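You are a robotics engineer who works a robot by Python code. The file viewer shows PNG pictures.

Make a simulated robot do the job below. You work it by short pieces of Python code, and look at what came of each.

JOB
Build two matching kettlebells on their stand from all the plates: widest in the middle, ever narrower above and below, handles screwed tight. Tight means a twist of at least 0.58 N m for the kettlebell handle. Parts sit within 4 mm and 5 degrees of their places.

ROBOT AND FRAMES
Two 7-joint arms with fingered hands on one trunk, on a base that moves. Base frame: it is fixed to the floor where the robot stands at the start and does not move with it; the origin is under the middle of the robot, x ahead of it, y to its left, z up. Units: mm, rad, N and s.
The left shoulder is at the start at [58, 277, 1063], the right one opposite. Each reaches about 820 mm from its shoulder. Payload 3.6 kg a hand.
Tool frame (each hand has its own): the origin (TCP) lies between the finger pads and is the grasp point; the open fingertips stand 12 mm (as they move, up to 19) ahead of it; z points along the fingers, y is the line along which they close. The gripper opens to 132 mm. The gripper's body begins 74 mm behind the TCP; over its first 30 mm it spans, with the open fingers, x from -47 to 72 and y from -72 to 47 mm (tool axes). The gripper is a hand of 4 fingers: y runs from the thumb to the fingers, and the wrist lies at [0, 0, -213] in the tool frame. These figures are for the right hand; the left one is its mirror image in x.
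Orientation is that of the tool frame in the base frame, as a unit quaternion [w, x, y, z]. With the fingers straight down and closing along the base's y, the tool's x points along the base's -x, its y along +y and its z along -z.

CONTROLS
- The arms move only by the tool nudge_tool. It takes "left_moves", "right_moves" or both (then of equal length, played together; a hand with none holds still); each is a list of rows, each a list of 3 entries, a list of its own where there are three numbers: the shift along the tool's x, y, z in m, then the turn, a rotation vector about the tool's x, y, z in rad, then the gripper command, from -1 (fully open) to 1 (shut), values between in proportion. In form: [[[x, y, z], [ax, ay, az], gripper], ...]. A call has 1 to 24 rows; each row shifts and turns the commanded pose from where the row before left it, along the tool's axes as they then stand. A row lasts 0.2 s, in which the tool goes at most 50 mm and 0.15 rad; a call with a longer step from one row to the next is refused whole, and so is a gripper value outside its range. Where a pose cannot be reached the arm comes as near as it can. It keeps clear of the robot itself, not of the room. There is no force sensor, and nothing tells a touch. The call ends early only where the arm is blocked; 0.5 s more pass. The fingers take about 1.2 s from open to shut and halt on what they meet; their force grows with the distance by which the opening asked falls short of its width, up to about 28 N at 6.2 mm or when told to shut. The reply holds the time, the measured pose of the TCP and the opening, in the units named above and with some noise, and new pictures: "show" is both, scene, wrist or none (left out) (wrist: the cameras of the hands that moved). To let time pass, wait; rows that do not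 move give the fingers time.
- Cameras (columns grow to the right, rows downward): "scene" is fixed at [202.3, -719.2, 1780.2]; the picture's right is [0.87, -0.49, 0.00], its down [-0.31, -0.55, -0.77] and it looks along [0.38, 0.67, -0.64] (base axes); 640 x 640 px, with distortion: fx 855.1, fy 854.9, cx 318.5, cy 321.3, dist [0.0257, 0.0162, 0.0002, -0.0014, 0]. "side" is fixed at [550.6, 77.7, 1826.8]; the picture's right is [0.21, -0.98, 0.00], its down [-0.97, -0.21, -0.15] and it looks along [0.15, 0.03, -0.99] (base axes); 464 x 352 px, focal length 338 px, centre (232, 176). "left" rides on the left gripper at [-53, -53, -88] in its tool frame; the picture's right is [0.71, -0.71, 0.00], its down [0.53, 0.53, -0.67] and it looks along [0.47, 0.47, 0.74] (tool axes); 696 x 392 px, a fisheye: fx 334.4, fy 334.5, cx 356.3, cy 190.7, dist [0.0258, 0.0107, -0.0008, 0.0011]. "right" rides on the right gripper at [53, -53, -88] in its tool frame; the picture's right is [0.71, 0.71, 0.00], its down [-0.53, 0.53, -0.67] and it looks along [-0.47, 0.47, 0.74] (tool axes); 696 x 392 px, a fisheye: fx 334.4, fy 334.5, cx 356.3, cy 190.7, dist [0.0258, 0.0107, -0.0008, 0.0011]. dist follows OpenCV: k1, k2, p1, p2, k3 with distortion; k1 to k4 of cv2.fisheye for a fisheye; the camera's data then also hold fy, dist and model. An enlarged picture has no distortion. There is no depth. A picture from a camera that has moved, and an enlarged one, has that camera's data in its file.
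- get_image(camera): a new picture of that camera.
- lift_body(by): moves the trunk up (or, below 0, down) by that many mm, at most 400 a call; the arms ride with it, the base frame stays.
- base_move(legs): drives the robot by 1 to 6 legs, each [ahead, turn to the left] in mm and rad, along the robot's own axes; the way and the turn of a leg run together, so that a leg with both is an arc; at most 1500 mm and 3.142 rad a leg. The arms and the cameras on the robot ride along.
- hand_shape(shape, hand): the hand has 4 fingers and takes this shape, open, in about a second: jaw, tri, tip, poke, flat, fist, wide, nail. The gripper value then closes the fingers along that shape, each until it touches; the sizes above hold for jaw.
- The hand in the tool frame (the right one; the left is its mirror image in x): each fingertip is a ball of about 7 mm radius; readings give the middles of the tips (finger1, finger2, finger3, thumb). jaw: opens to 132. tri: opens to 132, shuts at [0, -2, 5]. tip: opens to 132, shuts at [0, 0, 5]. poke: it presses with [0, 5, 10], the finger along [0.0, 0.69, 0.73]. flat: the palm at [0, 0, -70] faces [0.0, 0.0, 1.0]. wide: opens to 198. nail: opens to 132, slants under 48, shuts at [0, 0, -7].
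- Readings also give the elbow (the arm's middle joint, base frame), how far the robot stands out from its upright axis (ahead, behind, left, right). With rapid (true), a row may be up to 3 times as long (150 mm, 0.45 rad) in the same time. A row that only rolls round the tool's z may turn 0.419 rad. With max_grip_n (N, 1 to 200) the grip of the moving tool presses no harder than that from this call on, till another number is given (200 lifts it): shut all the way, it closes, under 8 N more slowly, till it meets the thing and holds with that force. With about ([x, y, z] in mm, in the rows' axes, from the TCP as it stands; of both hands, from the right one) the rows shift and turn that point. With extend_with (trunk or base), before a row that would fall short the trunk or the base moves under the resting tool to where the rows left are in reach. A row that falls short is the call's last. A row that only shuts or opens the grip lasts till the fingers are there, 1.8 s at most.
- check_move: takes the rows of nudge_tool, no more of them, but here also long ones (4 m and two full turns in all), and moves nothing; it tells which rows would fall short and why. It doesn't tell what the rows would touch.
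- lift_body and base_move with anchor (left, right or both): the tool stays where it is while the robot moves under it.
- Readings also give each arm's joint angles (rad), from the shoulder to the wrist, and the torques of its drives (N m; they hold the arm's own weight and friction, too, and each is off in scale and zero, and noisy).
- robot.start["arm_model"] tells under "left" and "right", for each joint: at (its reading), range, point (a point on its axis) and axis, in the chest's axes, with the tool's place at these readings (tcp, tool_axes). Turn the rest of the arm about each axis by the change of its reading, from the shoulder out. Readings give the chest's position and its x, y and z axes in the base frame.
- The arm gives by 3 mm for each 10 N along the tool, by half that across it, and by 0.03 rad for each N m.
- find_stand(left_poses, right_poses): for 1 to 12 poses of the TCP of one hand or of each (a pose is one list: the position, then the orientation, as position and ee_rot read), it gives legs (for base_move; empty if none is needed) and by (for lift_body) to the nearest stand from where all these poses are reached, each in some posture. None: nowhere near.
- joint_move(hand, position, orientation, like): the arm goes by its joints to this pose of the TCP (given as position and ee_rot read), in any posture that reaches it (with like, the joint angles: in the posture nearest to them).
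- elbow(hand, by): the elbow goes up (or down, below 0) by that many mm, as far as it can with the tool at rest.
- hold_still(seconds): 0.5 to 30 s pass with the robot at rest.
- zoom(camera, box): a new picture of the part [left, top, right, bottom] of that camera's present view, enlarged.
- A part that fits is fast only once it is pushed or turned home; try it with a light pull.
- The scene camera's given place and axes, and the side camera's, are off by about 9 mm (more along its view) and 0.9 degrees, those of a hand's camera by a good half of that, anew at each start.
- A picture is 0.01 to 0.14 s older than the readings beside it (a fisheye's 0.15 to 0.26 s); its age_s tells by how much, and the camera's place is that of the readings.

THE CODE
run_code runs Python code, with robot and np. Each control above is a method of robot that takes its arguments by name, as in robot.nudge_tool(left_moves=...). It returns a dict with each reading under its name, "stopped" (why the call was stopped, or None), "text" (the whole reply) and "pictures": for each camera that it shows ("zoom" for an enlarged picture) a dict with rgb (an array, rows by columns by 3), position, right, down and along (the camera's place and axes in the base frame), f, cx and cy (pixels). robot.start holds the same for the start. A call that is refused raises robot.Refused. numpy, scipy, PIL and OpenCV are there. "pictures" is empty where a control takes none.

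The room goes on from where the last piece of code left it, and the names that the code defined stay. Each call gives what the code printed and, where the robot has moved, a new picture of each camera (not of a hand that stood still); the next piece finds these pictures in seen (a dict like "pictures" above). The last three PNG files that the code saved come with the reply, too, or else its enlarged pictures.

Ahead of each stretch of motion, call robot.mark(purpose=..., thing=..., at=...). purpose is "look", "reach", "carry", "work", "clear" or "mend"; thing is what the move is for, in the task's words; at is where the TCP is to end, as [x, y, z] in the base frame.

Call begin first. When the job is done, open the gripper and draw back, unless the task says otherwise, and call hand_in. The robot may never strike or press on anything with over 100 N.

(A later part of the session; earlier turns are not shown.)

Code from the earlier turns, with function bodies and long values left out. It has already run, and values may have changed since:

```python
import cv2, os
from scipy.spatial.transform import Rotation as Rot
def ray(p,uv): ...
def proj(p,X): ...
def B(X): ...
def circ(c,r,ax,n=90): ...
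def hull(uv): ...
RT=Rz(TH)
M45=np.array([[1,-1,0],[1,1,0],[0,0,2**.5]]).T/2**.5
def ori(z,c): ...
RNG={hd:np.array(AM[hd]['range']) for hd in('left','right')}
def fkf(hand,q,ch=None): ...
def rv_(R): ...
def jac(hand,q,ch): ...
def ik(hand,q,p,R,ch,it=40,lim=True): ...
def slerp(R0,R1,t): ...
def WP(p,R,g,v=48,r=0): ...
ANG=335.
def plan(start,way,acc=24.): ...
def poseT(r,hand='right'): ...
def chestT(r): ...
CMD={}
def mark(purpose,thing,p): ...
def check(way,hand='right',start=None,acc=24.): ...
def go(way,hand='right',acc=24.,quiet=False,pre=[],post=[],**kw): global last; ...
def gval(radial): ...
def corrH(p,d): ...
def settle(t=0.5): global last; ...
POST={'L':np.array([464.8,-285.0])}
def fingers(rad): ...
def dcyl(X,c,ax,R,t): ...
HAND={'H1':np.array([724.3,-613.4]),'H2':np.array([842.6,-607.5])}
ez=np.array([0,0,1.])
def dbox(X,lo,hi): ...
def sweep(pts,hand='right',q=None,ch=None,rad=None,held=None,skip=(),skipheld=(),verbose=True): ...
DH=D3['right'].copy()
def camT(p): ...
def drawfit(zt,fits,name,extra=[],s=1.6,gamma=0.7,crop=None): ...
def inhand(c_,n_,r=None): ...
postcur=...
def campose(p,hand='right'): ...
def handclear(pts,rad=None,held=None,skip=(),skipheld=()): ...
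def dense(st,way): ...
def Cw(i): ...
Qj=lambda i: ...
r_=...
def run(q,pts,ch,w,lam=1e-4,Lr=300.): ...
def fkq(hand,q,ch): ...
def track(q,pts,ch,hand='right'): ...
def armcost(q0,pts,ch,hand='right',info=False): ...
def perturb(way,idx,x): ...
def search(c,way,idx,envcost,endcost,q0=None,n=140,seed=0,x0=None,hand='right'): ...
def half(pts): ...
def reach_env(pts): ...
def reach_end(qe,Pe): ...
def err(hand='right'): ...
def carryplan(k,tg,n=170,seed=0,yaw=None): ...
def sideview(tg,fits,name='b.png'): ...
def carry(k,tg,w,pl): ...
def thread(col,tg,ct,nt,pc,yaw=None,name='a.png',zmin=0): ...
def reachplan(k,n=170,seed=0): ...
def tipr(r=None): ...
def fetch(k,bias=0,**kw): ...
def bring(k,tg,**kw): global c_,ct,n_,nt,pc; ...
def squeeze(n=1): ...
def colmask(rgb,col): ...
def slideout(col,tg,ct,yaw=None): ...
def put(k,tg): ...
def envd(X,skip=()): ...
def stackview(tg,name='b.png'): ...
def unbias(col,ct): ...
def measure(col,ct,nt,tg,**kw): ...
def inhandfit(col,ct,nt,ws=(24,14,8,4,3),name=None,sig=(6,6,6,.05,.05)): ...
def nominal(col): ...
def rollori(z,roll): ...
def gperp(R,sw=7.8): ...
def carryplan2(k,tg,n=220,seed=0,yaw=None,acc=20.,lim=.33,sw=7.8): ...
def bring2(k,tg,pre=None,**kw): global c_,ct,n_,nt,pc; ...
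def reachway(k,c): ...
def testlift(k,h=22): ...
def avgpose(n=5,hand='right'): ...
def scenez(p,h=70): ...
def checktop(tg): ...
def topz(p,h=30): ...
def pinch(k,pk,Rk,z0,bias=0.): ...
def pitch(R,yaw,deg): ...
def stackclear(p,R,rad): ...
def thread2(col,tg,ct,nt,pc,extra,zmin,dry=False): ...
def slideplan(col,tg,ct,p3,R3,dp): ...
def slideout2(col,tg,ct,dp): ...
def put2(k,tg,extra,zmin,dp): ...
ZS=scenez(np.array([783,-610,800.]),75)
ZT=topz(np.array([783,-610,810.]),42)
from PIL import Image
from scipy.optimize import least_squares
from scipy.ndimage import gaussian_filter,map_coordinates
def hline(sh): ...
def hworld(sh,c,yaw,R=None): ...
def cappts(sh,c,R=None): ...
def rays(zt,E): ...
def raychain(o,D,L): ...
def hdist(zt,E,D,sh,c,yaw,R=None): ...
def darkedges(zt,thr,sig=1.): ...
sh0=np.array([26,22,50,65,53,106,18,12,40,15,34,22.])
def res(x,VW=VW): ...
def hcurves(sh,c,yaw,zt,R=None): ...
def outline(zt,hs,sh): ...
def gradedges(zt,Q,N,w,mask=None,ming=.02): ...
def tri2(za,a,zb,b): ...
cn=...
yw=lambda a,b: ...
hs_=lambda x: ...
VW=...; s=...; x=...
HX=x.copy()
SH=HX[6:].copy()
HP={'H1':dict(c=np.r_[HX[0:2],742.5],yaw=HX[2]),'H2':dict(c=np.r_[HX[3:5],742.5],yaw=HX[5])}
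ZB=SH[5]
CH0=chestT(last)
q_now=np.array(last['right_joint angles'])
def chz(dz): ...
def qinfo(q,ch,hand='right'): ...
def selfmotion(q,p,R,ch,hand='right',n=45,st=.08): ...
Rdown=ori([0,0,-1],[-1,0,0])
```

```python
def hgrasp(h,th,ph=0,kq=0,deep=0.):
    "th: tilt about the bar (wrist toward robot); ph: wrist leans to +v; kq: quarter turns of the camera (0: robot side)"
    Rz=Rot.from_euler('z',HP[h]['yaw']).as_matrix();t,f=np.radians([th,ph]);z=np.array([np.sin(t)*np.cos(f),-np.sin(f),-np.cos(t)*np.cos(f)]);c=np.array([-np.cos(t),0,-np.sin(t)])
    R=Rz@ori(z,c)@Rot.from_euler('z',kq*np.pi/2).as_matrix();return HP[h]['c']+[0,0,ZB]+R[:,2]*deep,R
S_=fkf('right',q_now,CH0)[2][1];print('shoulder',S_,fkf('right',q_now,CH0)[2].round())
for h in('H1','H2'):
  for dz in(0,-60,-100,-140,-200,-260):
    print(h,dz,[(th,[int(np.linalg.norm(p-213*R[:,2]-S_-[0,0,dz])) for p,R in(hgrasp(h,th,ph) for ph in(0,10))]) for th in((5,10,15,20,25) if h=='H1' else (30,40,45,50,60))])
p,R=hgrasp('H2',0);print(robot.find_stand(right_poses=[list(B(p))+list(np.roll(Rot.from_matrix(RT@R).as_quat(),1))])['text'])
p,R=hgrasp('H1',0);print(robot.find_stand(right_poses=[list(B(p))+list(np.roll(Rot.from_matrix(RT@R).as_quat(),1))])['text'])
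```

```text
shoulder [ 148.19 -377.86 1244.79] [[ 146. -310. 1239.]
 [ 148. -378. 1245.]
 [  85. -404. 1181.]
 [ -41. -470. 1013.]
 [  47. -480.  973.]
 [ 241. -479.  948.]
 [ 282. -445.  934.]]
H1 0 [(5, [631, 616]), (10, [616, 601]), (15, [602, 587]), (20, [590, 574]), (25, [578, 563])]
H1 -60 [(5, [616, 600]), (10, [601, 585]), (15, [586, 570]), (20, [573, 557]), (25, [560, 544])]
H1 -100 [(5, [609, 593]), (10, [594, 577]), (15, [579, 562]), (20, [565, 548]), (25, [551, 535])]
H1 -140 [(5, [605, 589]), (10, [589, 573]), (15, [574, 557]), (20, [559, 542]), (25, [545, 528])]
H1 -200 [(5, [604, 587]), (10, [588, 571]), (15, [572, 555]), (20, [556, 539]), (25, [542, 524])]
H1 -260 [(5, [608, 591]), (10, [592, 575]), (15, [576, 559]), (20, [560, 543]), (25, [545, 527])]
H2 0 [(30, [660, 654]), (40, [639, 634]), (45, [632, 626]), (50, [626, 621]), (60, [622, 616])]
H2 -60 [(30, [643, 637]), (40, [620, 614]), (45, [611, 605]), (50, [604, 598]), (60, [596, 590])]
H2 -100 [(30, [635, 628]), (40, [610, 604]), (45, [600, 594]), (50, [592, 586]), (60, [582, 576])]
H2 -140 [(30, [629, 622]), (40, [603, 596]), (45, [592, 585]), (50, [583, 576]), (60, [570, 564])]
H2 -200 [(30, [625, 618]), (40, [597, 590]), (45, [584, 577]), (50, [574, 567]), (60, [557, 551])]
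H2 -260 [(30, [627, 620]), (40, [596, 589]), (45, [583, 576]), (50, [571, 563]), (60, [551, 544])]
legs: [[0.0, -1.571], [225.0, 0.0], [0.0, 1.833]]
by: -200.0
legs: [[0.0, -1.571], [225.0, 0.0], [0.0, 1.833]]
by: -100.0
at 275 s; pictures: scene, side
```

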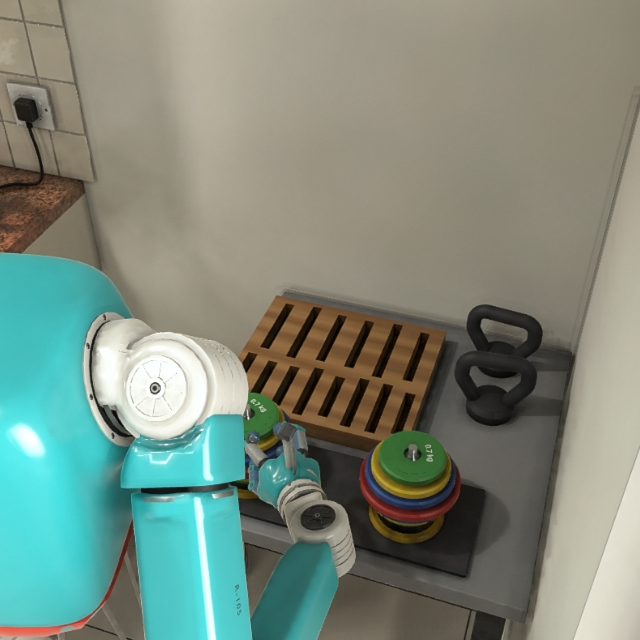

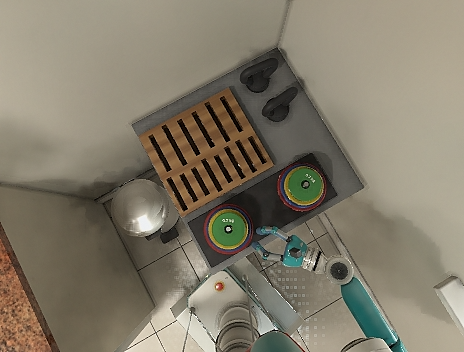

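```python
envd0=envd;HAND_OLD=dict(HAND);HAND.clear()
def dchain(X,L):
    A=L[:-1];Bv=L[1:]-A;t=np.clip(((X[:,None]-A)*Bv).sum(2)/np.maximum((Bv*Bv).sum(1),1e-9),0,1);return np.linalg.norm(X[:,None]-A-t[...,None]*Bv,axis=2).min(1)
HON=['H1','H2']
def envd(X,skip=()):
    o=envd0(X,skip)
    for h in HON:
        if h not in skip: c=HP[h]['c'];o[h]=np.minimum(dchain(X,hworld(SH,c,HP[h]['yaw']))-12,dcyl(X,c+[0,0,11.5],ez,40,23))
    return o
def yawpose(p,R,c,a):
    Rz=Rot.from_euler('z',a).as_matrix();return c+Rz@(p-c),Rz@R
pg,Rg=hgrasp('H1',25,0,1);print((Rg@M45).T.round(2));
if (Rg@M45)[1,0]<0: KQ=3
else: KQ=1
pg,Rg=hgrasp('H1',25,0,KQ);zg=Rg[:,2];c=CMD['right'];print(KQ,c['p'],c['R'][:,2])
pre=pg-zg*62;g_=gval(40)
way=[WP(c['p']+[8,-20,55],slerp(c['R'],Rg,.12),gval(28),r=50),WP([560,-500,985],slerp(c['R'],Rg,.6),gval(34),r=90),WP(pre-zg*25+[0,0,14],slerp(c['R'],Rg,.95),g_,r=30),WP(pre,Rg,g_,v=30)]
def henv(pts):
    b=handclear(half(pts)[2:]);return sum(max(0,(25 if k.startswith('post') or k=='wall' else 16)-v) for k,v in b.items())*1.0
hend=lambda qe,Pe:25*max(0,qe[5]+0.4)+3*max(0,abs(qe[4]-.7)-.5)
W1,x,bc=search(c,way,[0,1,2],henv,hend,n=200);pts=check(W1);print(bc,armcost(q_now,pts,CH0,info=True));sweep(pts)
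ptsg=plan(W1[-1],[WP(pg,Rg,g_,v=19)]);qg=track(q_now,pts+ptsg,CH0)[0][-1];print('grasp',qg,qinfo(qg,CH0));sweep(ptsg,q=track(q_now,pts,CH0)[0][-1]);
for w in W1: print(w['p'].round(),w['R'][:,2].round(2))
```

```text
[[-0.1   1.   -0.  ]
 [ 0.9   0.09  0.42]
 [ 0.42  0.04 -0.91]]
1 [ 402.65 -345.5   893.31] [ 0.74  0.62 -0.25]
13 rows: every row is in reach
8.180223625438103 {'margin': array([0.36, 0.65, 2.19, 0.16, 1.31, 0.84, 1.4 ]), 'edge': -705, 'torso': 69, 'arm': 148, 'dqmax': np.float64(0.29), 'qend': array([ 0.28,  1.09, -0.1 ,  1.23,  1.1 , -1.15,  0.75]), 'elbow': array([ 318., -617., 1108.])}
  sweep bad 0 elbow edge v -708 end elbow [ 318. -618. 1111.] jmargin 0.16 4 hand-stackL:31@0 hand-H1:44@12 arm-wall:54@8 hand-wall:59@12 hand-stackR:61@4 hand-postL:68@0
grasp [ 0.41  0.96 -0.17  0.95  1.06 -1.04  0.61] (array([1.56, 1.37, 2.39, 0.92, 1.8 , 0.97, 2.39]), np.float64(-649.0926568395178), np.float64(171.37588228851513), array([ 349.75, -580.83, 1088.35]))
  sweep bad 0 elbow edge v -677 end elbow [ 350. -581. 1088.] jmargin 0.88 6 hand-H1:9@3 hand-wall:59@0 arm-wall:64@0 hand-H2:65@3 hand-table:83@3 hand-rack:92@3
[ 420. -352.  939.] [ 0.75  0.57 -0.34]
[ 585. -494.  966.] [ 0.6   0.33 -0.72]
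[ 712. -598.  940.] [ 0.47  0.08 -0.88]
[ 697. -614.  906.] [ 0.42  0.04 -0.91]
at 275 s; pictures: scene, side
```

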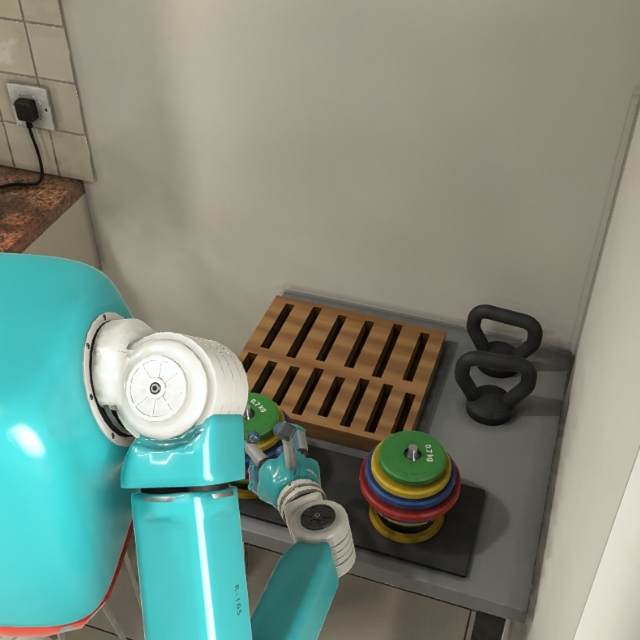

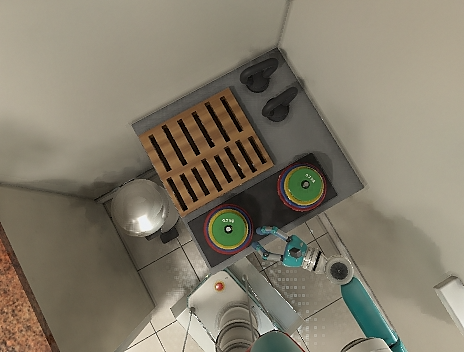

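```python
chU=chz(150);Rz_=lambda a:Rot.from_euler('z',a,degrees=True).as_matrix()
s0=WP(pg+[0,0,25],Rg,1);ql=track(qg,plan(WP(pg,Rg,1),[s0]),CH0)[0][-1];s1=WP(pg+[0,0,175],Rg,1)
for a0 in(30,50,70,90):
    pL=np.r_[POST['L'],1008];wy=[WP(pL+[12,-15,16],Rz_(a0*.95)@Rg,1,r=30),WP(pL,Rz_(a0)@Rg,1,v=20)];pts=plan(s1,wy);inf=armcost(ql,pts,chU,info=True);print(a0,len(pts),inf)
    q=inf['qend'];pts=[(pL-[0,0,14],Rz_(a0-a)@Rg,1) for a in np.arange(0,260,8.)];Qs,Ps,As=track(q,pts,chU)
    for i in range(0,len(pts),5): mg,edge,tor,el=qinfo(Qs[i],chU);print('    turn',i*8,Qs[i].round(2),mg.min().round(2),int(mg.argmin())+1,round(edge),round(tor),el.round())
```

```text
30 11 {'margin': array([1.14, 1.23, 2.07, 0.2 , 1.8 , 0.63, 1.75]), 'edge': -691, 'torso': 122, 'arm': 253, 'dqmax': np.float64(0.2), 'qend': array([ 0.01,  0.83, -0.5 ,  2.3 ,  0.52, -1.37,  1.25]), 'elbow': array([ 241., -584., 1167.])}
    turn 0 [-0.01  0.82 -0.52  2.27  0.5  -1.33  1.24] 0.24 4 -649 121 [ 236. -582. 1164.]
    turn 40 [-0.02  0.5  -0.52  2.27  0.06 -1.71  1.76] 0.25 4 -574 68 [ 212. -506. 1108.]
    turn 80 [ 0.05  0.21 -0.47  2.11 -0.25 -2.01  2.18] -0.0 6 -486 38 [ 213. -418. 1082.]
    turn 120 [ 0.15 -0.02 -0.28  1.9  -0.46 -2.19  2.58] -0.18 6 -409 24 [ 228. -343. 1084.]
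    turn 160 [ 0.27 -0.19  0.03  1.73 -0.57 -2.28  3.02] -0.28 6 -350 -14 [ 250. -288. 1100.]
    turn 200 [ 0.4  -0.3   0.4   1.67 -0.6  -2.31  3.49] -0.49 7 -316 -33 [ 270. -255. 1118.]
    turn 240 [ 0.5  -0.4   0.75  1.75 -0.57 -2.28  3.97] -0.97 7 -296 -30 [ 278. -229. 1134.]
50 11 {'margin': array([1.14, 1.31, 2.1 , 0.26, 1.79, 0.74, 2.12]), 'edge': -695, 'torso': 151, 'arm': 253, 'dqmax': np.float64(0.19), 'qend': array([ 0.03,  0.91, -0.47,  2.24,  0.77, -1.25,  0.86]), 'elbow': array([ 251., -599., 1187.])}
    turn 0 [ 0.01  0.89 -0.49  2.21  0.74 -1.22  0.84] 0.3 4 -663 150 [ 246. -597. 1183.]
    turn 40 [-0.06  0.6  -0.47  2.29  0.25 -1.54  1.46] 0.23 4 -605 88 [ 208. -537. 1124.]
    turn 80 [-0.02  0.3  -0.47  2.2  -0.16 -1.87  1.91] 0.14 6 -517 57 [ 199. -449. 1086.]
    turn 120 [ 0.07  0.04 -0.36  2.01 -0.43 -2.09  2.32] -0.08 6 -433 18 [ 210. -366. 1079.]
    turn 160 [ 0.2  -0.16 -0.1   1.8  -0.59 -2.22  2.74] -0.21 6 -365 -7 [ 233. -301. 1092.]
    turn 200 [ 0.35 -0.29  0.25  1.68 -0.65 -2.28  3.21] -0.27 6 -321 -34 [ 259. -260. 1112.]
    turn 240 [ 0.47 -0.37  0.61  1.69 -0.64 -2.28  3.7 ] -0.7 7 -300 -32 [ 277. -235. 1130.]
70 11 {'margin': array([1.17, 1.36, 2.1 , 0.35, 1.73, 0.78, 2.34]), 'edge': -696, 'torso': 173, 'arm': 252, 'dqmax': np.float64(0.18), 'qend': array([ 0.08,  0.95, -0.46,  2.16,  1.01, -1.23,  0.44]), 'elbow': array([ 267., -604., 1200.])}
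    turn 0 [ 0.07  0.94 -0.48  2.12  0.99 -1.2   0.42] 0.39 4 -667 171 [ 264. -601. 1195.]
    turn 40 [-0.06  0.71 -0.43  2.26  0.48 -1.39  1.13] 0.25 4 -633 116 [ 216. -564. 1144.]
    turn 80 [-0.07  0.4  -0.45  2.26  0.   -1.71  1.64] 0.25 4 -552 62 [ 191. -484. 1096.]
    turn 120 [ 0.01  0.12 -0.41  2.11 -0.35 -1.98  2.06] 0.03 6 -463 21 [ 194. -395. 1078.]
    turn 160 [ 0.13 -0.11 -0.22  1.9  -0.57 -2.14  2.48] -0.14 6 -386 5 [ 215. -321. 1084.]
    turn 200 [ 0.28 -0.26  0.1   1.73 -0.68 -2.24  2.94] -0.23 6 -331 -29 [ 244. -270. 1104.]
    turn 240 [ 0.43 -0.35  0.46  1.67 -0.69 -2.28  3.43] -0.43 7 -304 -38 [ 269. -241. 1124.]
90 13 {'margin': array([1.21, 1.36, 2.08, 0.45, 1.6 , 0.72, 2.36]), 'edge': -695, 'torso': 173, 'arm': 250, 'dqmax': np.float64(0.14), 'qend': array([ 0.16,  0.96, -0.48,  2.06,  1.2 , -1.29,  0.04]), 'elbow': array([ 288., -598., 1206.])}
    turn 0 [ 0.15  0.94 -0.5   2.02  1.18 -1.27  0.01] 0.49 4 -661 171 [ 285. -595. 1201.]
    turn 40 [-0.03  0.81 -0.41  2.21  0.73 -1.29  0.77] 0.31 4 -652 146 [ 232. -584. 1165.]
    turn 80 [-0.09  0.52 -0.41  2.29  0.22 -1.56  1.36] 0.23 4 -589 83 [ 192. -520. 1112.]
    turn 120 [-0.05  0.22 -0.43  2.2  -0.22 -1.85  1.82] 0.16 6 -498 44 [ 183. -431. 1081.]
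    turn 160 [ 0.05 -0.03 -0.31  2.01 -0.51 -2.06  2.24] -0.05 6 -414 6 [ 198. -348. 1079.]
    turn 200 [ 0.2  -0.22 -0.05  1.8  -0.68 -2.18  2.68] -0.17 6 -348 -21 [ 226. -285. 1095.]
    turn 240 [ 0.36 -0.33  0.3   1.68 -0.73 -2.25  3.16] -0.24 6 -310 -44 [ 257. -248. 1117.]
at 275 s; pictures: none, as the robot has not moved
```

```python
def fingermask(zt,p,R,tips=None,pad=3):
    m=np.zeros(zt['rgb'].shape[:2],np.uint8);tips=tipr() if tips is None else tips
    for f in range(4):
        X,rs=fingers(tips[f])
        for x,rr in zip(X[21*f:21*f+21],rs[21*f:21*f+21]):
            w=p+R@x;d=(w-zt['position'])@zt['along']
            if d>8: cv2.circle(m,tuple(int(v) for v in proj(zt,w)),int((rr+pad)*zt['f']/d),1,-1)
    m[int(.92*len(m)):]=1;return m
def handz(box=[170,0,540,370]):
    raw=robot.zoom(camera='right',box=box)['pictures']['zoom'];p,R=campose(raw);return camT(corrH(raw,DH)),p,R
def fithandle(views,c0,R0,sig,ws=(16,10,6,4,3),others=[],ming=.03):
    "views=[(zt,mask,wscale)]; pose about the bar centre; sig: 3 mm, 3 rad"
    b0=np.array(c0)+R0@[0,0,ZB];x=np.zeros(6)
    def pose(x): R=Rot.from_rotvec(x[3:]).as_matrix()@R0;return b0+x[:3]-R@[0,0,ZB],0,R
    for w in ws:
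        V=[]
        for z,m,k_ in views:
            E=gradedges(z,*outline(z,[pose(x)],SH),max(1.5,w*k_),m,ming);V.append((z,E,rays(z,E)))
        f=lambda x:np.concatenate([hdist(z,E,D,SH,*pose(x))/.4 for z,E,D in V]+[3*x/np.array(sig)])
        s=least_squares(lambda x:np.concatenate([np.sign(r_:=f(x)[:-6])*np.sqrt(np.log1p((r_/(1.5 if w<7 else 4))**2))*(1.5 if w<7 else 4),f(x)[-6:]]),x,x_scale=[1,1,1,.01,.01,.01]);x=s.x
    c,_,R=pose(x);return c,R,V,(sum(len(v[1]) for v in V),round(float(np.median(abs(f(x)[:-6])))*.4,2))
def drawh(z,E,c,R,name,sc=1.4,extra=[],crop=None):
    drawfit(z,[],name,hcurves(SH,c,0,z,R)+extra,sc,.6);im=np.array(Image.open(name))
    for e in E: cv2.circle(im,(int((e[0]+.5)*sc),int((e[1]+.5)*sc)),1,(255,0,255),-1)
    Image.fromarray(im if crop is None else im[crop[1]:crop[3],crop[0]:crop[2]]).save(name)
mark('reach','kettlebell handle',pg);r=go(W1,quiet=True);settle();print(err(),last['right_joint angles'],tipr())
zt,p,R=handz();c1,R1,V,inf=fithandle([(zt,fingermask(zt,p,R),1)],HP['H1']['c'],Rz_(np.degrees(HP['H1']['yaw'])),[4,4,2,.003,.003,.03]);print(c1-HP['H1']['c'],np.degrees(rv_(R1)),inf,'cam',p-CMD['right']['p']);drawh(zt,V[0][1],c1,R1,'a.png')
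```

```text
rows 13 err [-2.32  0.62  2.5 ] [-0.15 -0.2  -0.22]
[-2.87  0.31  1.7 ] [0.255, 1.096, -0.079, 1.26, 1.094, -1.155, 0.766] [39.8 39.3 38.5 39.5]
[ 1.16 -2.25 -1.92] [ 0.02 -0.02  5.68] (117, 0.11) cam [-3.5  -0.37  1.61]
at 279 s; pictures: scene, right, side, a.png
```

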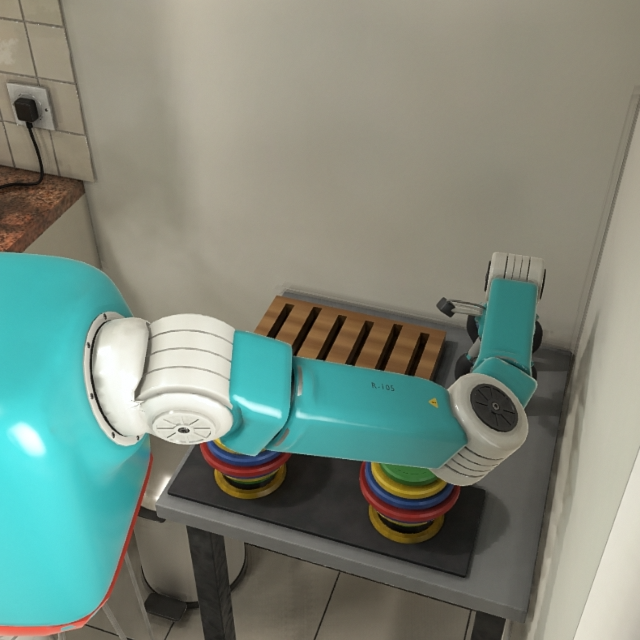

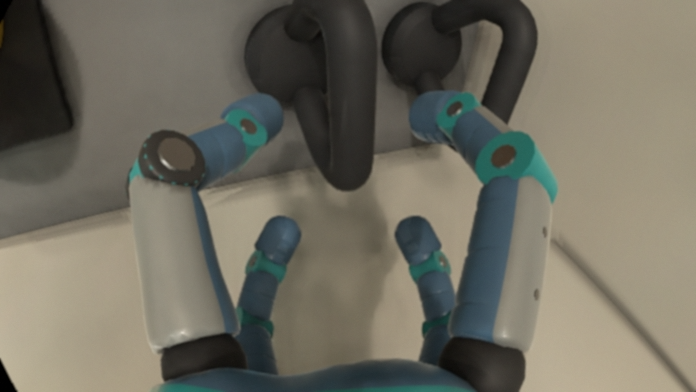

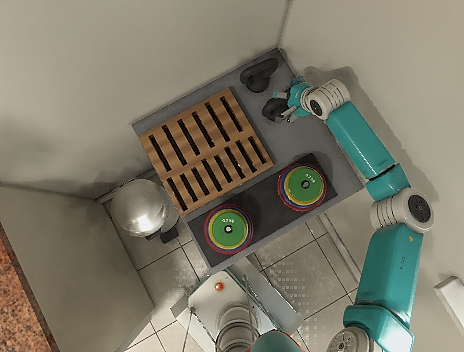

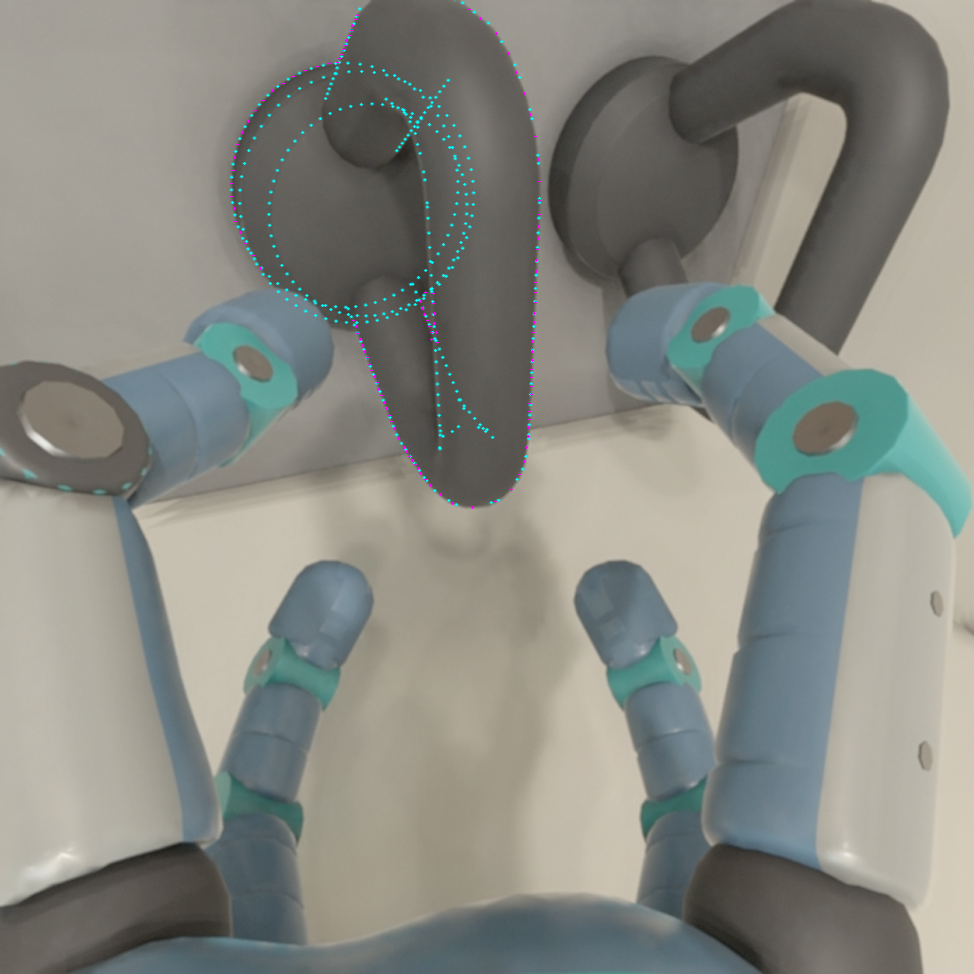

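```python
HP['H1']['c'][:2]+=[.8,-1.3]
def hpinch(h,pg,Rg):
    e=err();CMD['right']['p']=CMD['right']['p']+e*.6
    r=go([WP(pg,Rg,gval(36),v=19)],quiet=True);e=err();print('   at bar err',e)
    if r['stopped'] is None and np.linalg.norm(e)<5:
        if np.linalg.norm(e)>1.8: CMD['right']['p']=CMD['right']['p']+e*.7
        r=go([],pre=[(pg,Rg,gval(32)),(pg,Rg,1.0)],quiet=True);squeeze();return r['stopped'] is None
    return False
pg,Rg=hgrasp('H1',25,0,KQ,deep=2.);print(hpinch('H1',pg,Rg),last['right_fingertips'],last['right_joint torques'],err());TQ0=np.array(last['right_joint torques'])
zt,p,R=handz();c1,R1,V,inf=fithandle([(zt,fingermask(zt,p,R),1)],HP['H1']['c'],Rz_(np.degrees(HP['H1']['yaw'])),[4,4,3,.02,.02,.03]);print(c1-HP['H1']['c'],np.degrees(rv_(R1)),inf,'bar in hand',M45.T@R.T@(c1+R1@[0,0,ZB]-p));drawh(zt,V[0][1],c1,R1,'a.png')
```

```text
rows 4 err [-1.46 -0.05  1.7 ] [-0.04 -0.08 -0.2 ]
   at bar err [-0.55 -0.79  1.15]
   rows 2 err [-0.14 -0.68 -1.  ] [ 0.11 -0.18 -0.33]
   t 282.4 [22.3 22.7 22.5 22.5] 40.7 [3.0, 3.5, 2.6, 3.3]
True [[22.3, -0.7, 3.0], [0.0, 22.7, 3.5], [-22.5, -0.2, 2.6], [0.4, -22.5, 3.3]] [9.93, 12.37, 4.31, 3.24, 0.19, 0.1, -0.04] [-0.14 -0.68 -1.  ]
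[ 3.3   0.12 -1.8 ] [ 0.17 -0.2   5.75] (57, 0.09) bar in hand [ 0.76  0.28 -0.85]
at 282 s; pictures: scene, right, side, a.png
```

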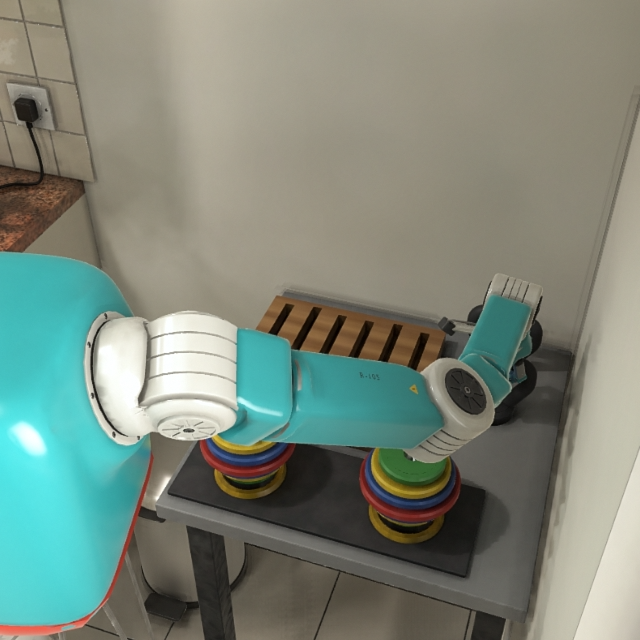

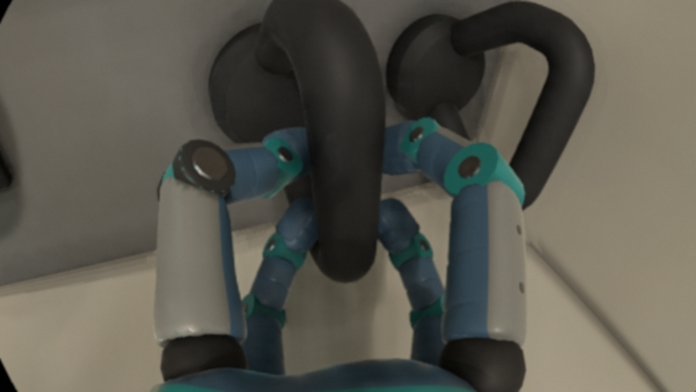

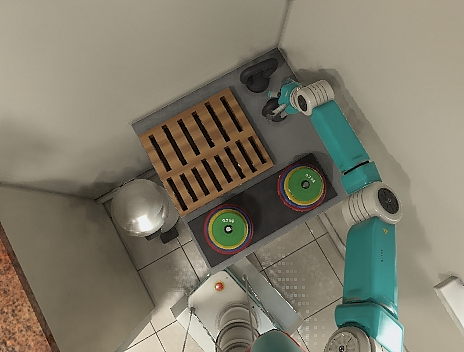

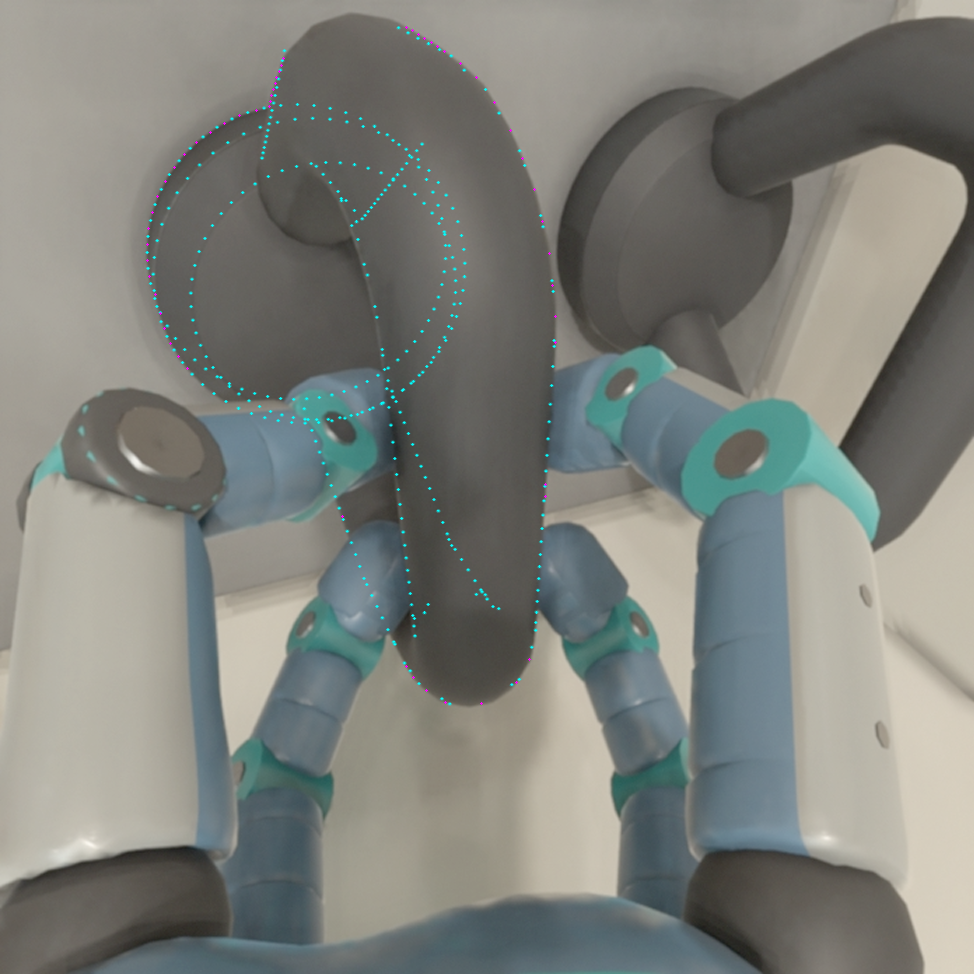

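```python
def inhandH(cT,RT_,name='a.png',sig=(2,2,2,.03,.03,.03),ws=(12,8,5,3,3),extra=[]):
    "cT,RT_: cap centre and axes in the tool frame"
    zt,p,R=handz();c1,R1,V,inf=fithandle([(zt,fingermask(zt,p,R),1)],p+R@cT,R@RT_,list(sig),ws=ws);drawh(zt,V[0][1],c1,R1,name,extra=extra)
    print('  cap',c1,'tilt',np.degrees(R1[:2,2]),'yaw',round(np.degrees(np.arctan2(R1[1,0],R1[0,0])),1),inf,'bar in hand',M45.T@R.T@(c1+R1@[0,0,ZB]-p),'cap in hand',M45.T@R.T@(c1-p),'tips',tipr())
    return R.T@(c1-p),R.T@R1,p,R
cT0,RT0=R.T@(c1-p),R.T@R1;print(M45.T@cT0)
HON.remove('H1');mark('carry','kettlebell handle',np.r_[POST['L'],992]);c=CMD['right']
r=go([WP(c['p']+[0,0,24],c['R'],1,v=12)],quiet=True);settle();print(np.array(last['right_joint torques'])-TQ0,err())
cT,RTh,p,R=inhandH(cT0,RT0)
```

```text
[  0.98 -44.66  96.05]
   rows 3 err [ 1.19 -1.59  0.8 ] [-0.05  0.03 -0.2 ]
[ 3.97  3.87  3.12  1.22 -0.02  1.05  0.  ] [ 1.13 -1.8   0.7 ]
  cap [ 725.23 -613.7   764.86] tilt [-0.21 -0.08] yaw 6.0 (54, 0.1) bar in hand [ 0.71  0.05 -0.4 ] cap in hand [  0.87 -44.79  96.54] tips [21.3 22.7 22.5 22.5]
at 285 s; pictures: scene, right, side, a.png
```

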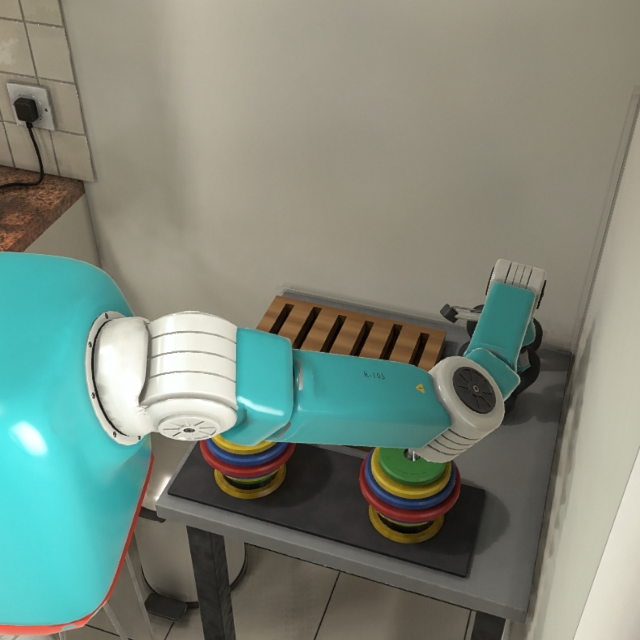

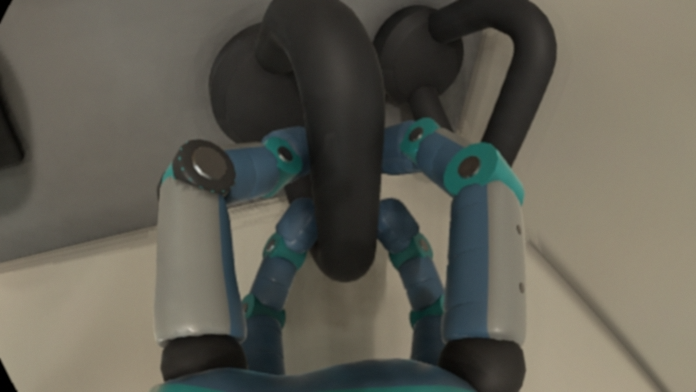

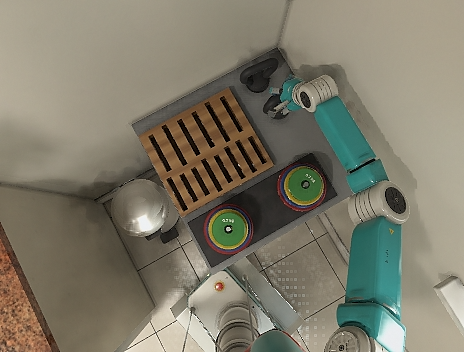

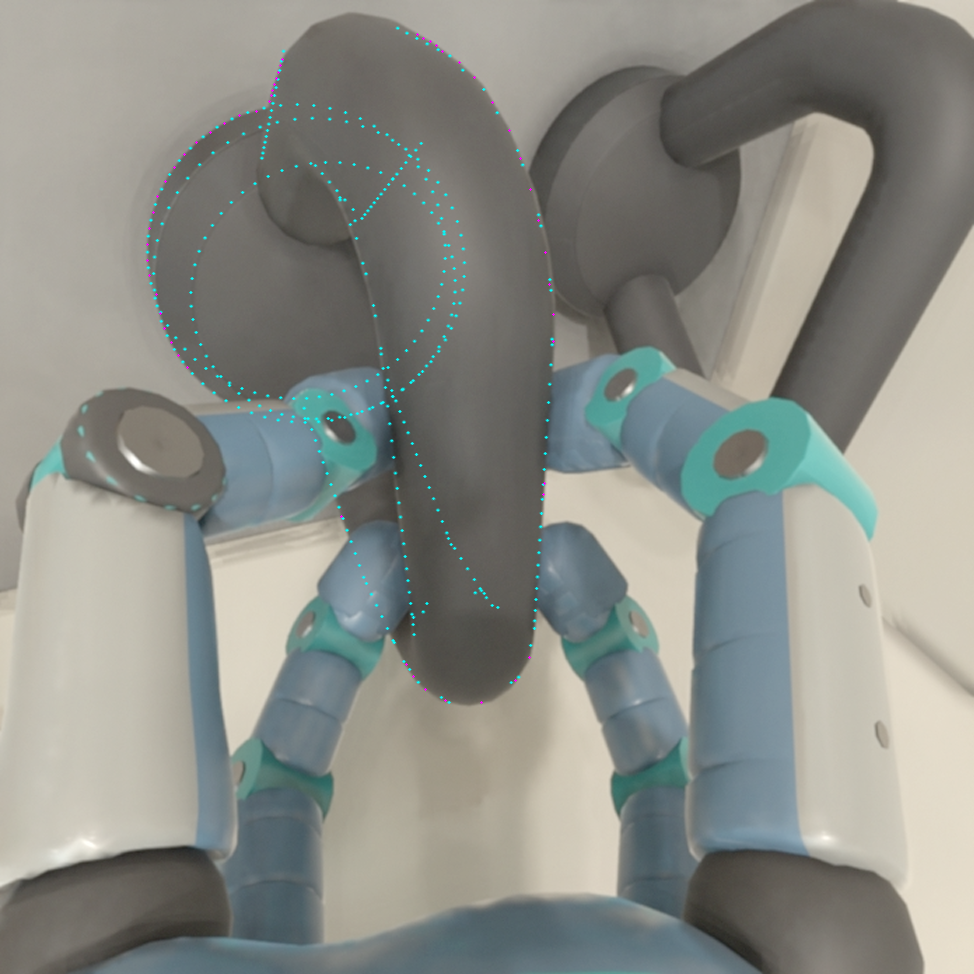

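```python
p_b,R_b=poseT(last);cb=dict(CMD['right']);chb=chestT(last)
last=robot.lift_body(by=150);print(last['text'][:1500])
p_a,R_a=poseT(last);print(p_a-p_b,np.degrees(rv_(R_a@R_b.T)),chestT(last)[0]-chb[0])
```

```text
clock: 286.9
left_position: [155.5, 386.7, 1355.3]
left_ee_rot: [-0.001, -0.465, 0.886, -0.001]
left_grip_width: 131.7
left_shape: jaw
left_fingertips: [[-73.1, 0.3, 5.0], [-0.6, 72.7, 3.9], [72.8, -0.1, 4.6], [-0.5, -73.4, 4.7]]
left_joint angles: [1.391, 1.009, -0.688, 2.04, -1.244, 2.014, -0.162]
left_joint torques: [8.63, 2.39, 8.13, -1.2, 0.17, 0.05, 0.24]
left_elbow: [-89.3, 469.9, 1437.9]
right_position: [949.8, 17.9, 1022.0]
right_ee_rot: [-0.003, 0.68, 0.701, 0.216]
right_grip_width: 40.7
right_shape: jaw
right_fingertips: [[21.3, -0.5, 3.8], [0.0, 22.7, 3.5], [-22.5, -0.2, 2.6], [0.4, -22.5, 3.3]]
right_joint angles: [0.391, 0.906, 0.033, 1.014, 0.908, -1.175, 0.583]
right_joint torques: [13.98, 16.27, 6.88, 6.29, 0.4, 1.0, 0.03]
right_elbow: [642.0, -201.0, 1225.1]
trunk travel left (down, up): [-665.0, 11.0]
robot x, y, heading: [126.0, -28.3, 0.966]
stands out: [544.0, 258.0, 536.0, 698.0]
chest position: [128.8, -29.0, 1386.8]
chest axes: [[0.5706, 0.8212, -0.0016], [-0.8212, 0.5706, 0.0011], [0.0019, 0.0007, 1.0]]
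[ -0.35   1.11 149.8 ] [0. 0. 0.] [ -1.96  -0.41 148.6 ]
at 287 s; pictures: scene, right, left, side
```

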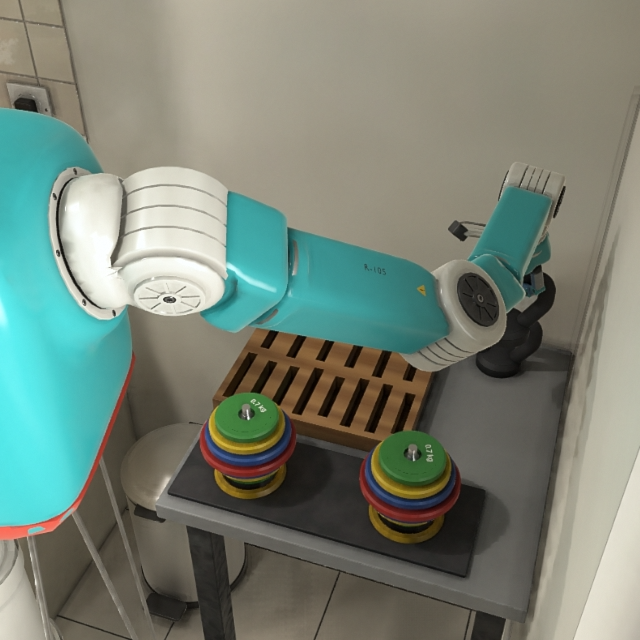

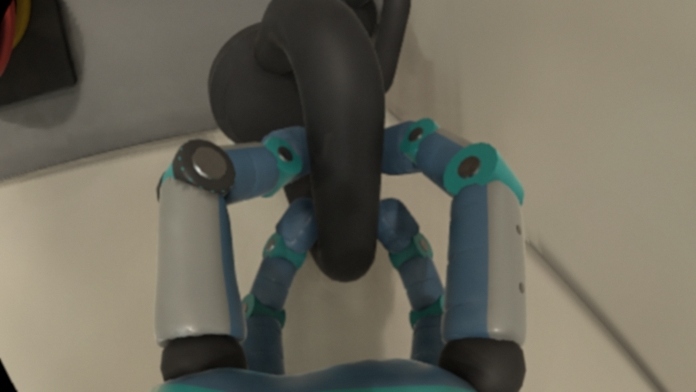

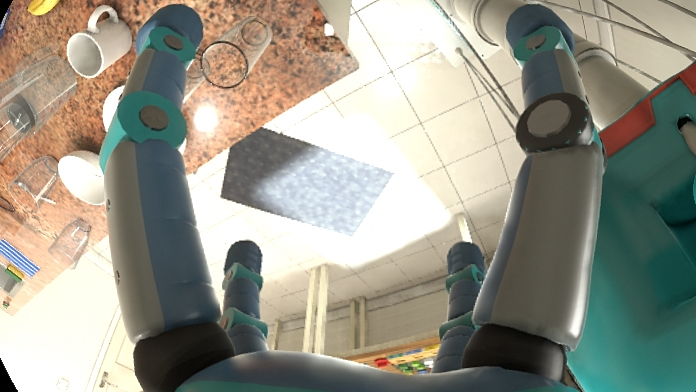

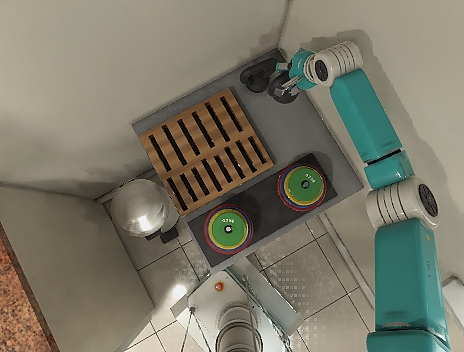

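```python
CMD['right']['p']=0.5*(cb['p']+[0,0,149.5])+0.5*p_a
ims=[]
for t_ in 'LR':
    zs=scenez(np.r_[POST[t_],860],45);drawfit(zs,[('G',np.r_[POST[t_],867.8],ez,[])],'t.png',postcur(t_),.8,1);ims.append(np.array(Image.open('t.png')))
    zs=topz(np.r_[POST[t_],875],17);drawfit(zs,[('G',np.r_[POST[t_],867.8],ez,[])],'t.png',postcur(t_),1.5,1);ims.append(np.array(Image.open('t.png'))[8:520,90:602])
Image.fromarray(np.vstack([np.hstack(ims[:2]),np.hstack(ims[2:])])).save('a.png')
def hpose(cT,RTh,cap,yaw):
    "tool pose that puts the cap centre at cap, handle upright with the given yaw (deg)"
    R=Rz_(yaw)@RTh.T;return np.array(cap,float)-R@cT,R
def heldclear(pts,cT,RTh,skip=()):
    X=np.vstack([cappts(SH,cT,RTh)[::4],hworld(SH,cT,0,RTh),[cT]]);rs=np.r_[np.zeros(48),np.full(16,12),0];best={}
    for p,R,g in pts:
        for k_,v in envd(p+X@R.T,skip).items(): best[k_]=min(best.get(k_,1e9),(v-rs).min())
    return {k_:round(v) for k_,v in sorted(best.items(),key=lambda kv:kv[1])[:4]}
YH=95.;c=CMD['right'];pL,RL=hpose(cT,RTh,np.r_[POST['L'],902],YH)
WC=[WP(pL+[14,-18,16],Rz_(-5)@RL,1,v=44,r=30),WP(pL,RL,1,v=20)];pts=check(WC);q_=np.array(last['right_joint angles']);print(armcost(q_,pts,chestT(last),info=True));sweep(pts,rad=23);print(heldclear(half(pts),cT,RTh))
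```

```text
14 rows: every row is in reach
{'margin': array([1.16, 1.23, 2.22, 0.44, 1.7 , 0.58, 2.44]), 'edge': -674, 'torso': 160, 'arm': 248, 'dqmax': np.float64(0.14), 'qend': array([ 0.09,  0.83, -0.35,  2.06,  1.12, -1.43,  0.  ]), 'elbow': array([ 269., -580., 1173.])}
  sweep bad 0 elbow edge v -674 end elbow [ 269. -580. 1173.] jmargin 0.45 4 hand-wall:66@0 arm-wall:71@0 hand-postL:100@13 hand-stackL:114@13 hand-stackR:156@6 hand-postR:168@6
{'postL': 12, 'stackL': 27, 'wall': 70, 'stackR': 80}
at 287 s; pictures: scene, side, t.png, a.png
```

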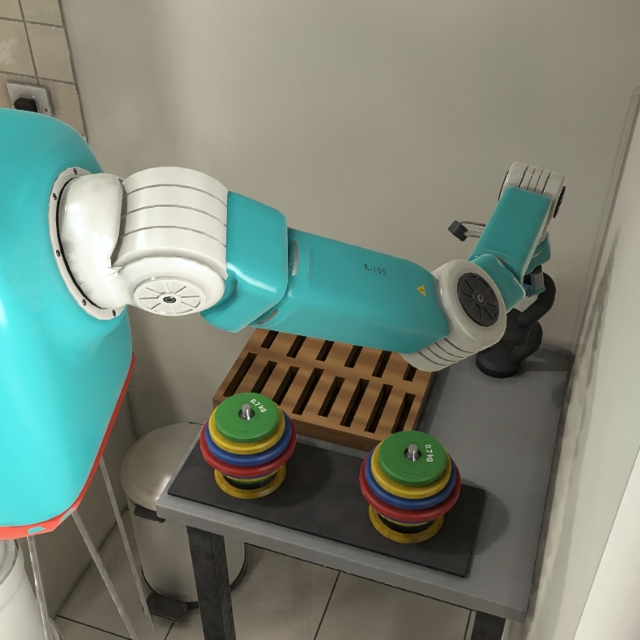

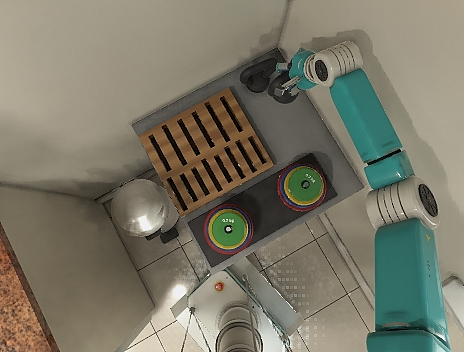

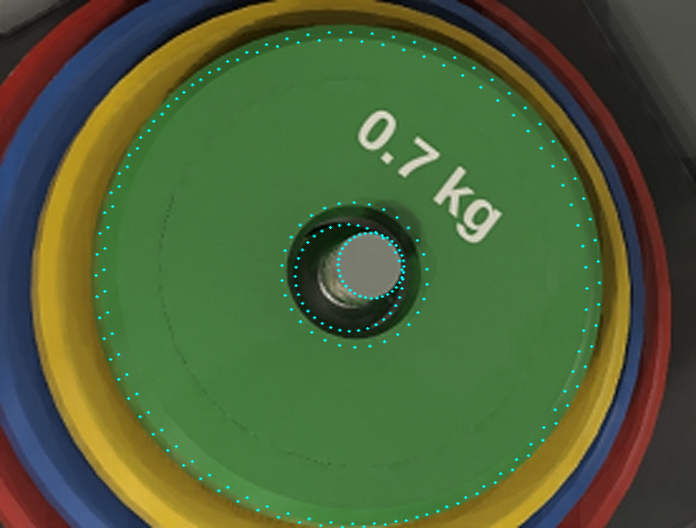

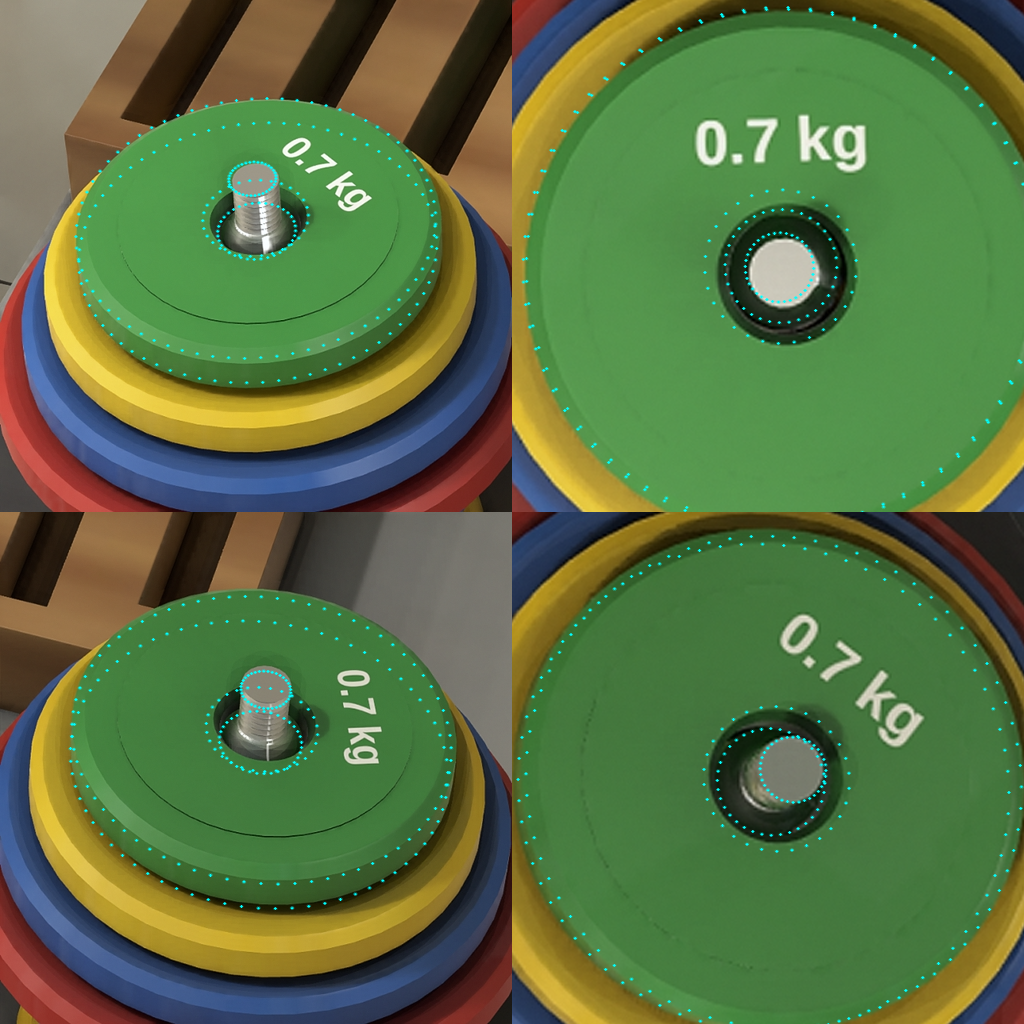

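```python
POST['L']=np.array(POST['L'])+[-.7,0]
def fixedH(tg,c0,R0,sig=(3,3,3,.01,.01,.02),ws=(10,6,4,3),use=(0,1)):
    zs=scenez(np.r_[POST[tg],915],75);zt=topz(np.r_[POST[tg],930],32);views=[(zs,armmask(zs),1),(zt,armmask(zt),1)];views=[views[i] for i in use]
    c1,R1,V,inf=fithandle(views,c0,R0,list(sig),ws=ws);print('  fixed: cap',c1,'off',c1[:2]-POST[tg],'tilt',np.degrees(R1[:2,2]),'yaw',round(np.degrees(np.arctan2(R1[1,0],R1[0,0])),1),inf)
    for (z,E,D),i in zip(V,use): drawh(z,E,c1,R1,('b.png','c.png')[i],(1.4,2)[i],[circ(np.r_[POST[tg],873],46,ez,72)])
    return c1,R1
def armmask(z):
    p,R=poseT(last);m=fingermask(z,p,R,pad=2);m[int(.92*len(m)):]=0;X,rs=fingers(23);P_=fkf('right',np.array(last['right_joint angles']),chestT(last))[2]
    A=np.vstack([p+X[84:]@R.T,np.linspace(P_[1],P_[3],8),np.linspace(P_[3],P_[5],8)]);rr=np.r_[rs[84:]+2,np.full(16,56)]
    for w,r_ in zip(A,rr): cv2.circle(m,tuple(int(v) for v in proj(z,w)),int(r_*z['f']/((w-z['position'])@z['along'])),1,-1)
    return m
mark('carry','kettlebell handle',np.r_[POST['L'],992]);r=go(WC,quiet=True);settle();print(err(),last['right_joint angles'],last['right_joint torques']);TQ1=np.array(last['right_joint torques'])
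cT,RTh,p,R=inhandH(cT,RTh,extra=[circ(np.r_[POST['L'],873],46,ez,72),circ(np.r_[POST['L'],858],54,ez,72),circ(np.r_[POST['L'],843],62,ez,72),circ(np.r_[POST['L'],828],70,ez,72)]);cf,Rf=fixedH('L',p+R@cT,R@RTh)
```

```text
rows 14 err [ 0.11  1.07 -0.33] [-0.24 -0.   -0.21]
[-0.03  1.06 -0.33] [0.091, 0.817, -0.347, 2.061, 1.112, -1.438, 0.005] [8.93, 6.34, 6.82, 6.13, 1.01, 0.76, -0.05]
  cap [ 462.01 -284.64  900.85] tilt [ 1.59 -0.06] yaw 95.1 (44, 0.13) bar in hand [-0.38 -0.07 -0.88] cap in hand [  2.52 -44.24  96.32] tips [21.3 21.6 22.5 22.5]
  fixed: cap [ 464.12 -285.87  900.44] off [0.32 0.03] tilt [1.24 0.21] yaw 94.7 (89, 0.28)
at 291 s; pictures: scene, right, side, a.png, b.png, c.png
```

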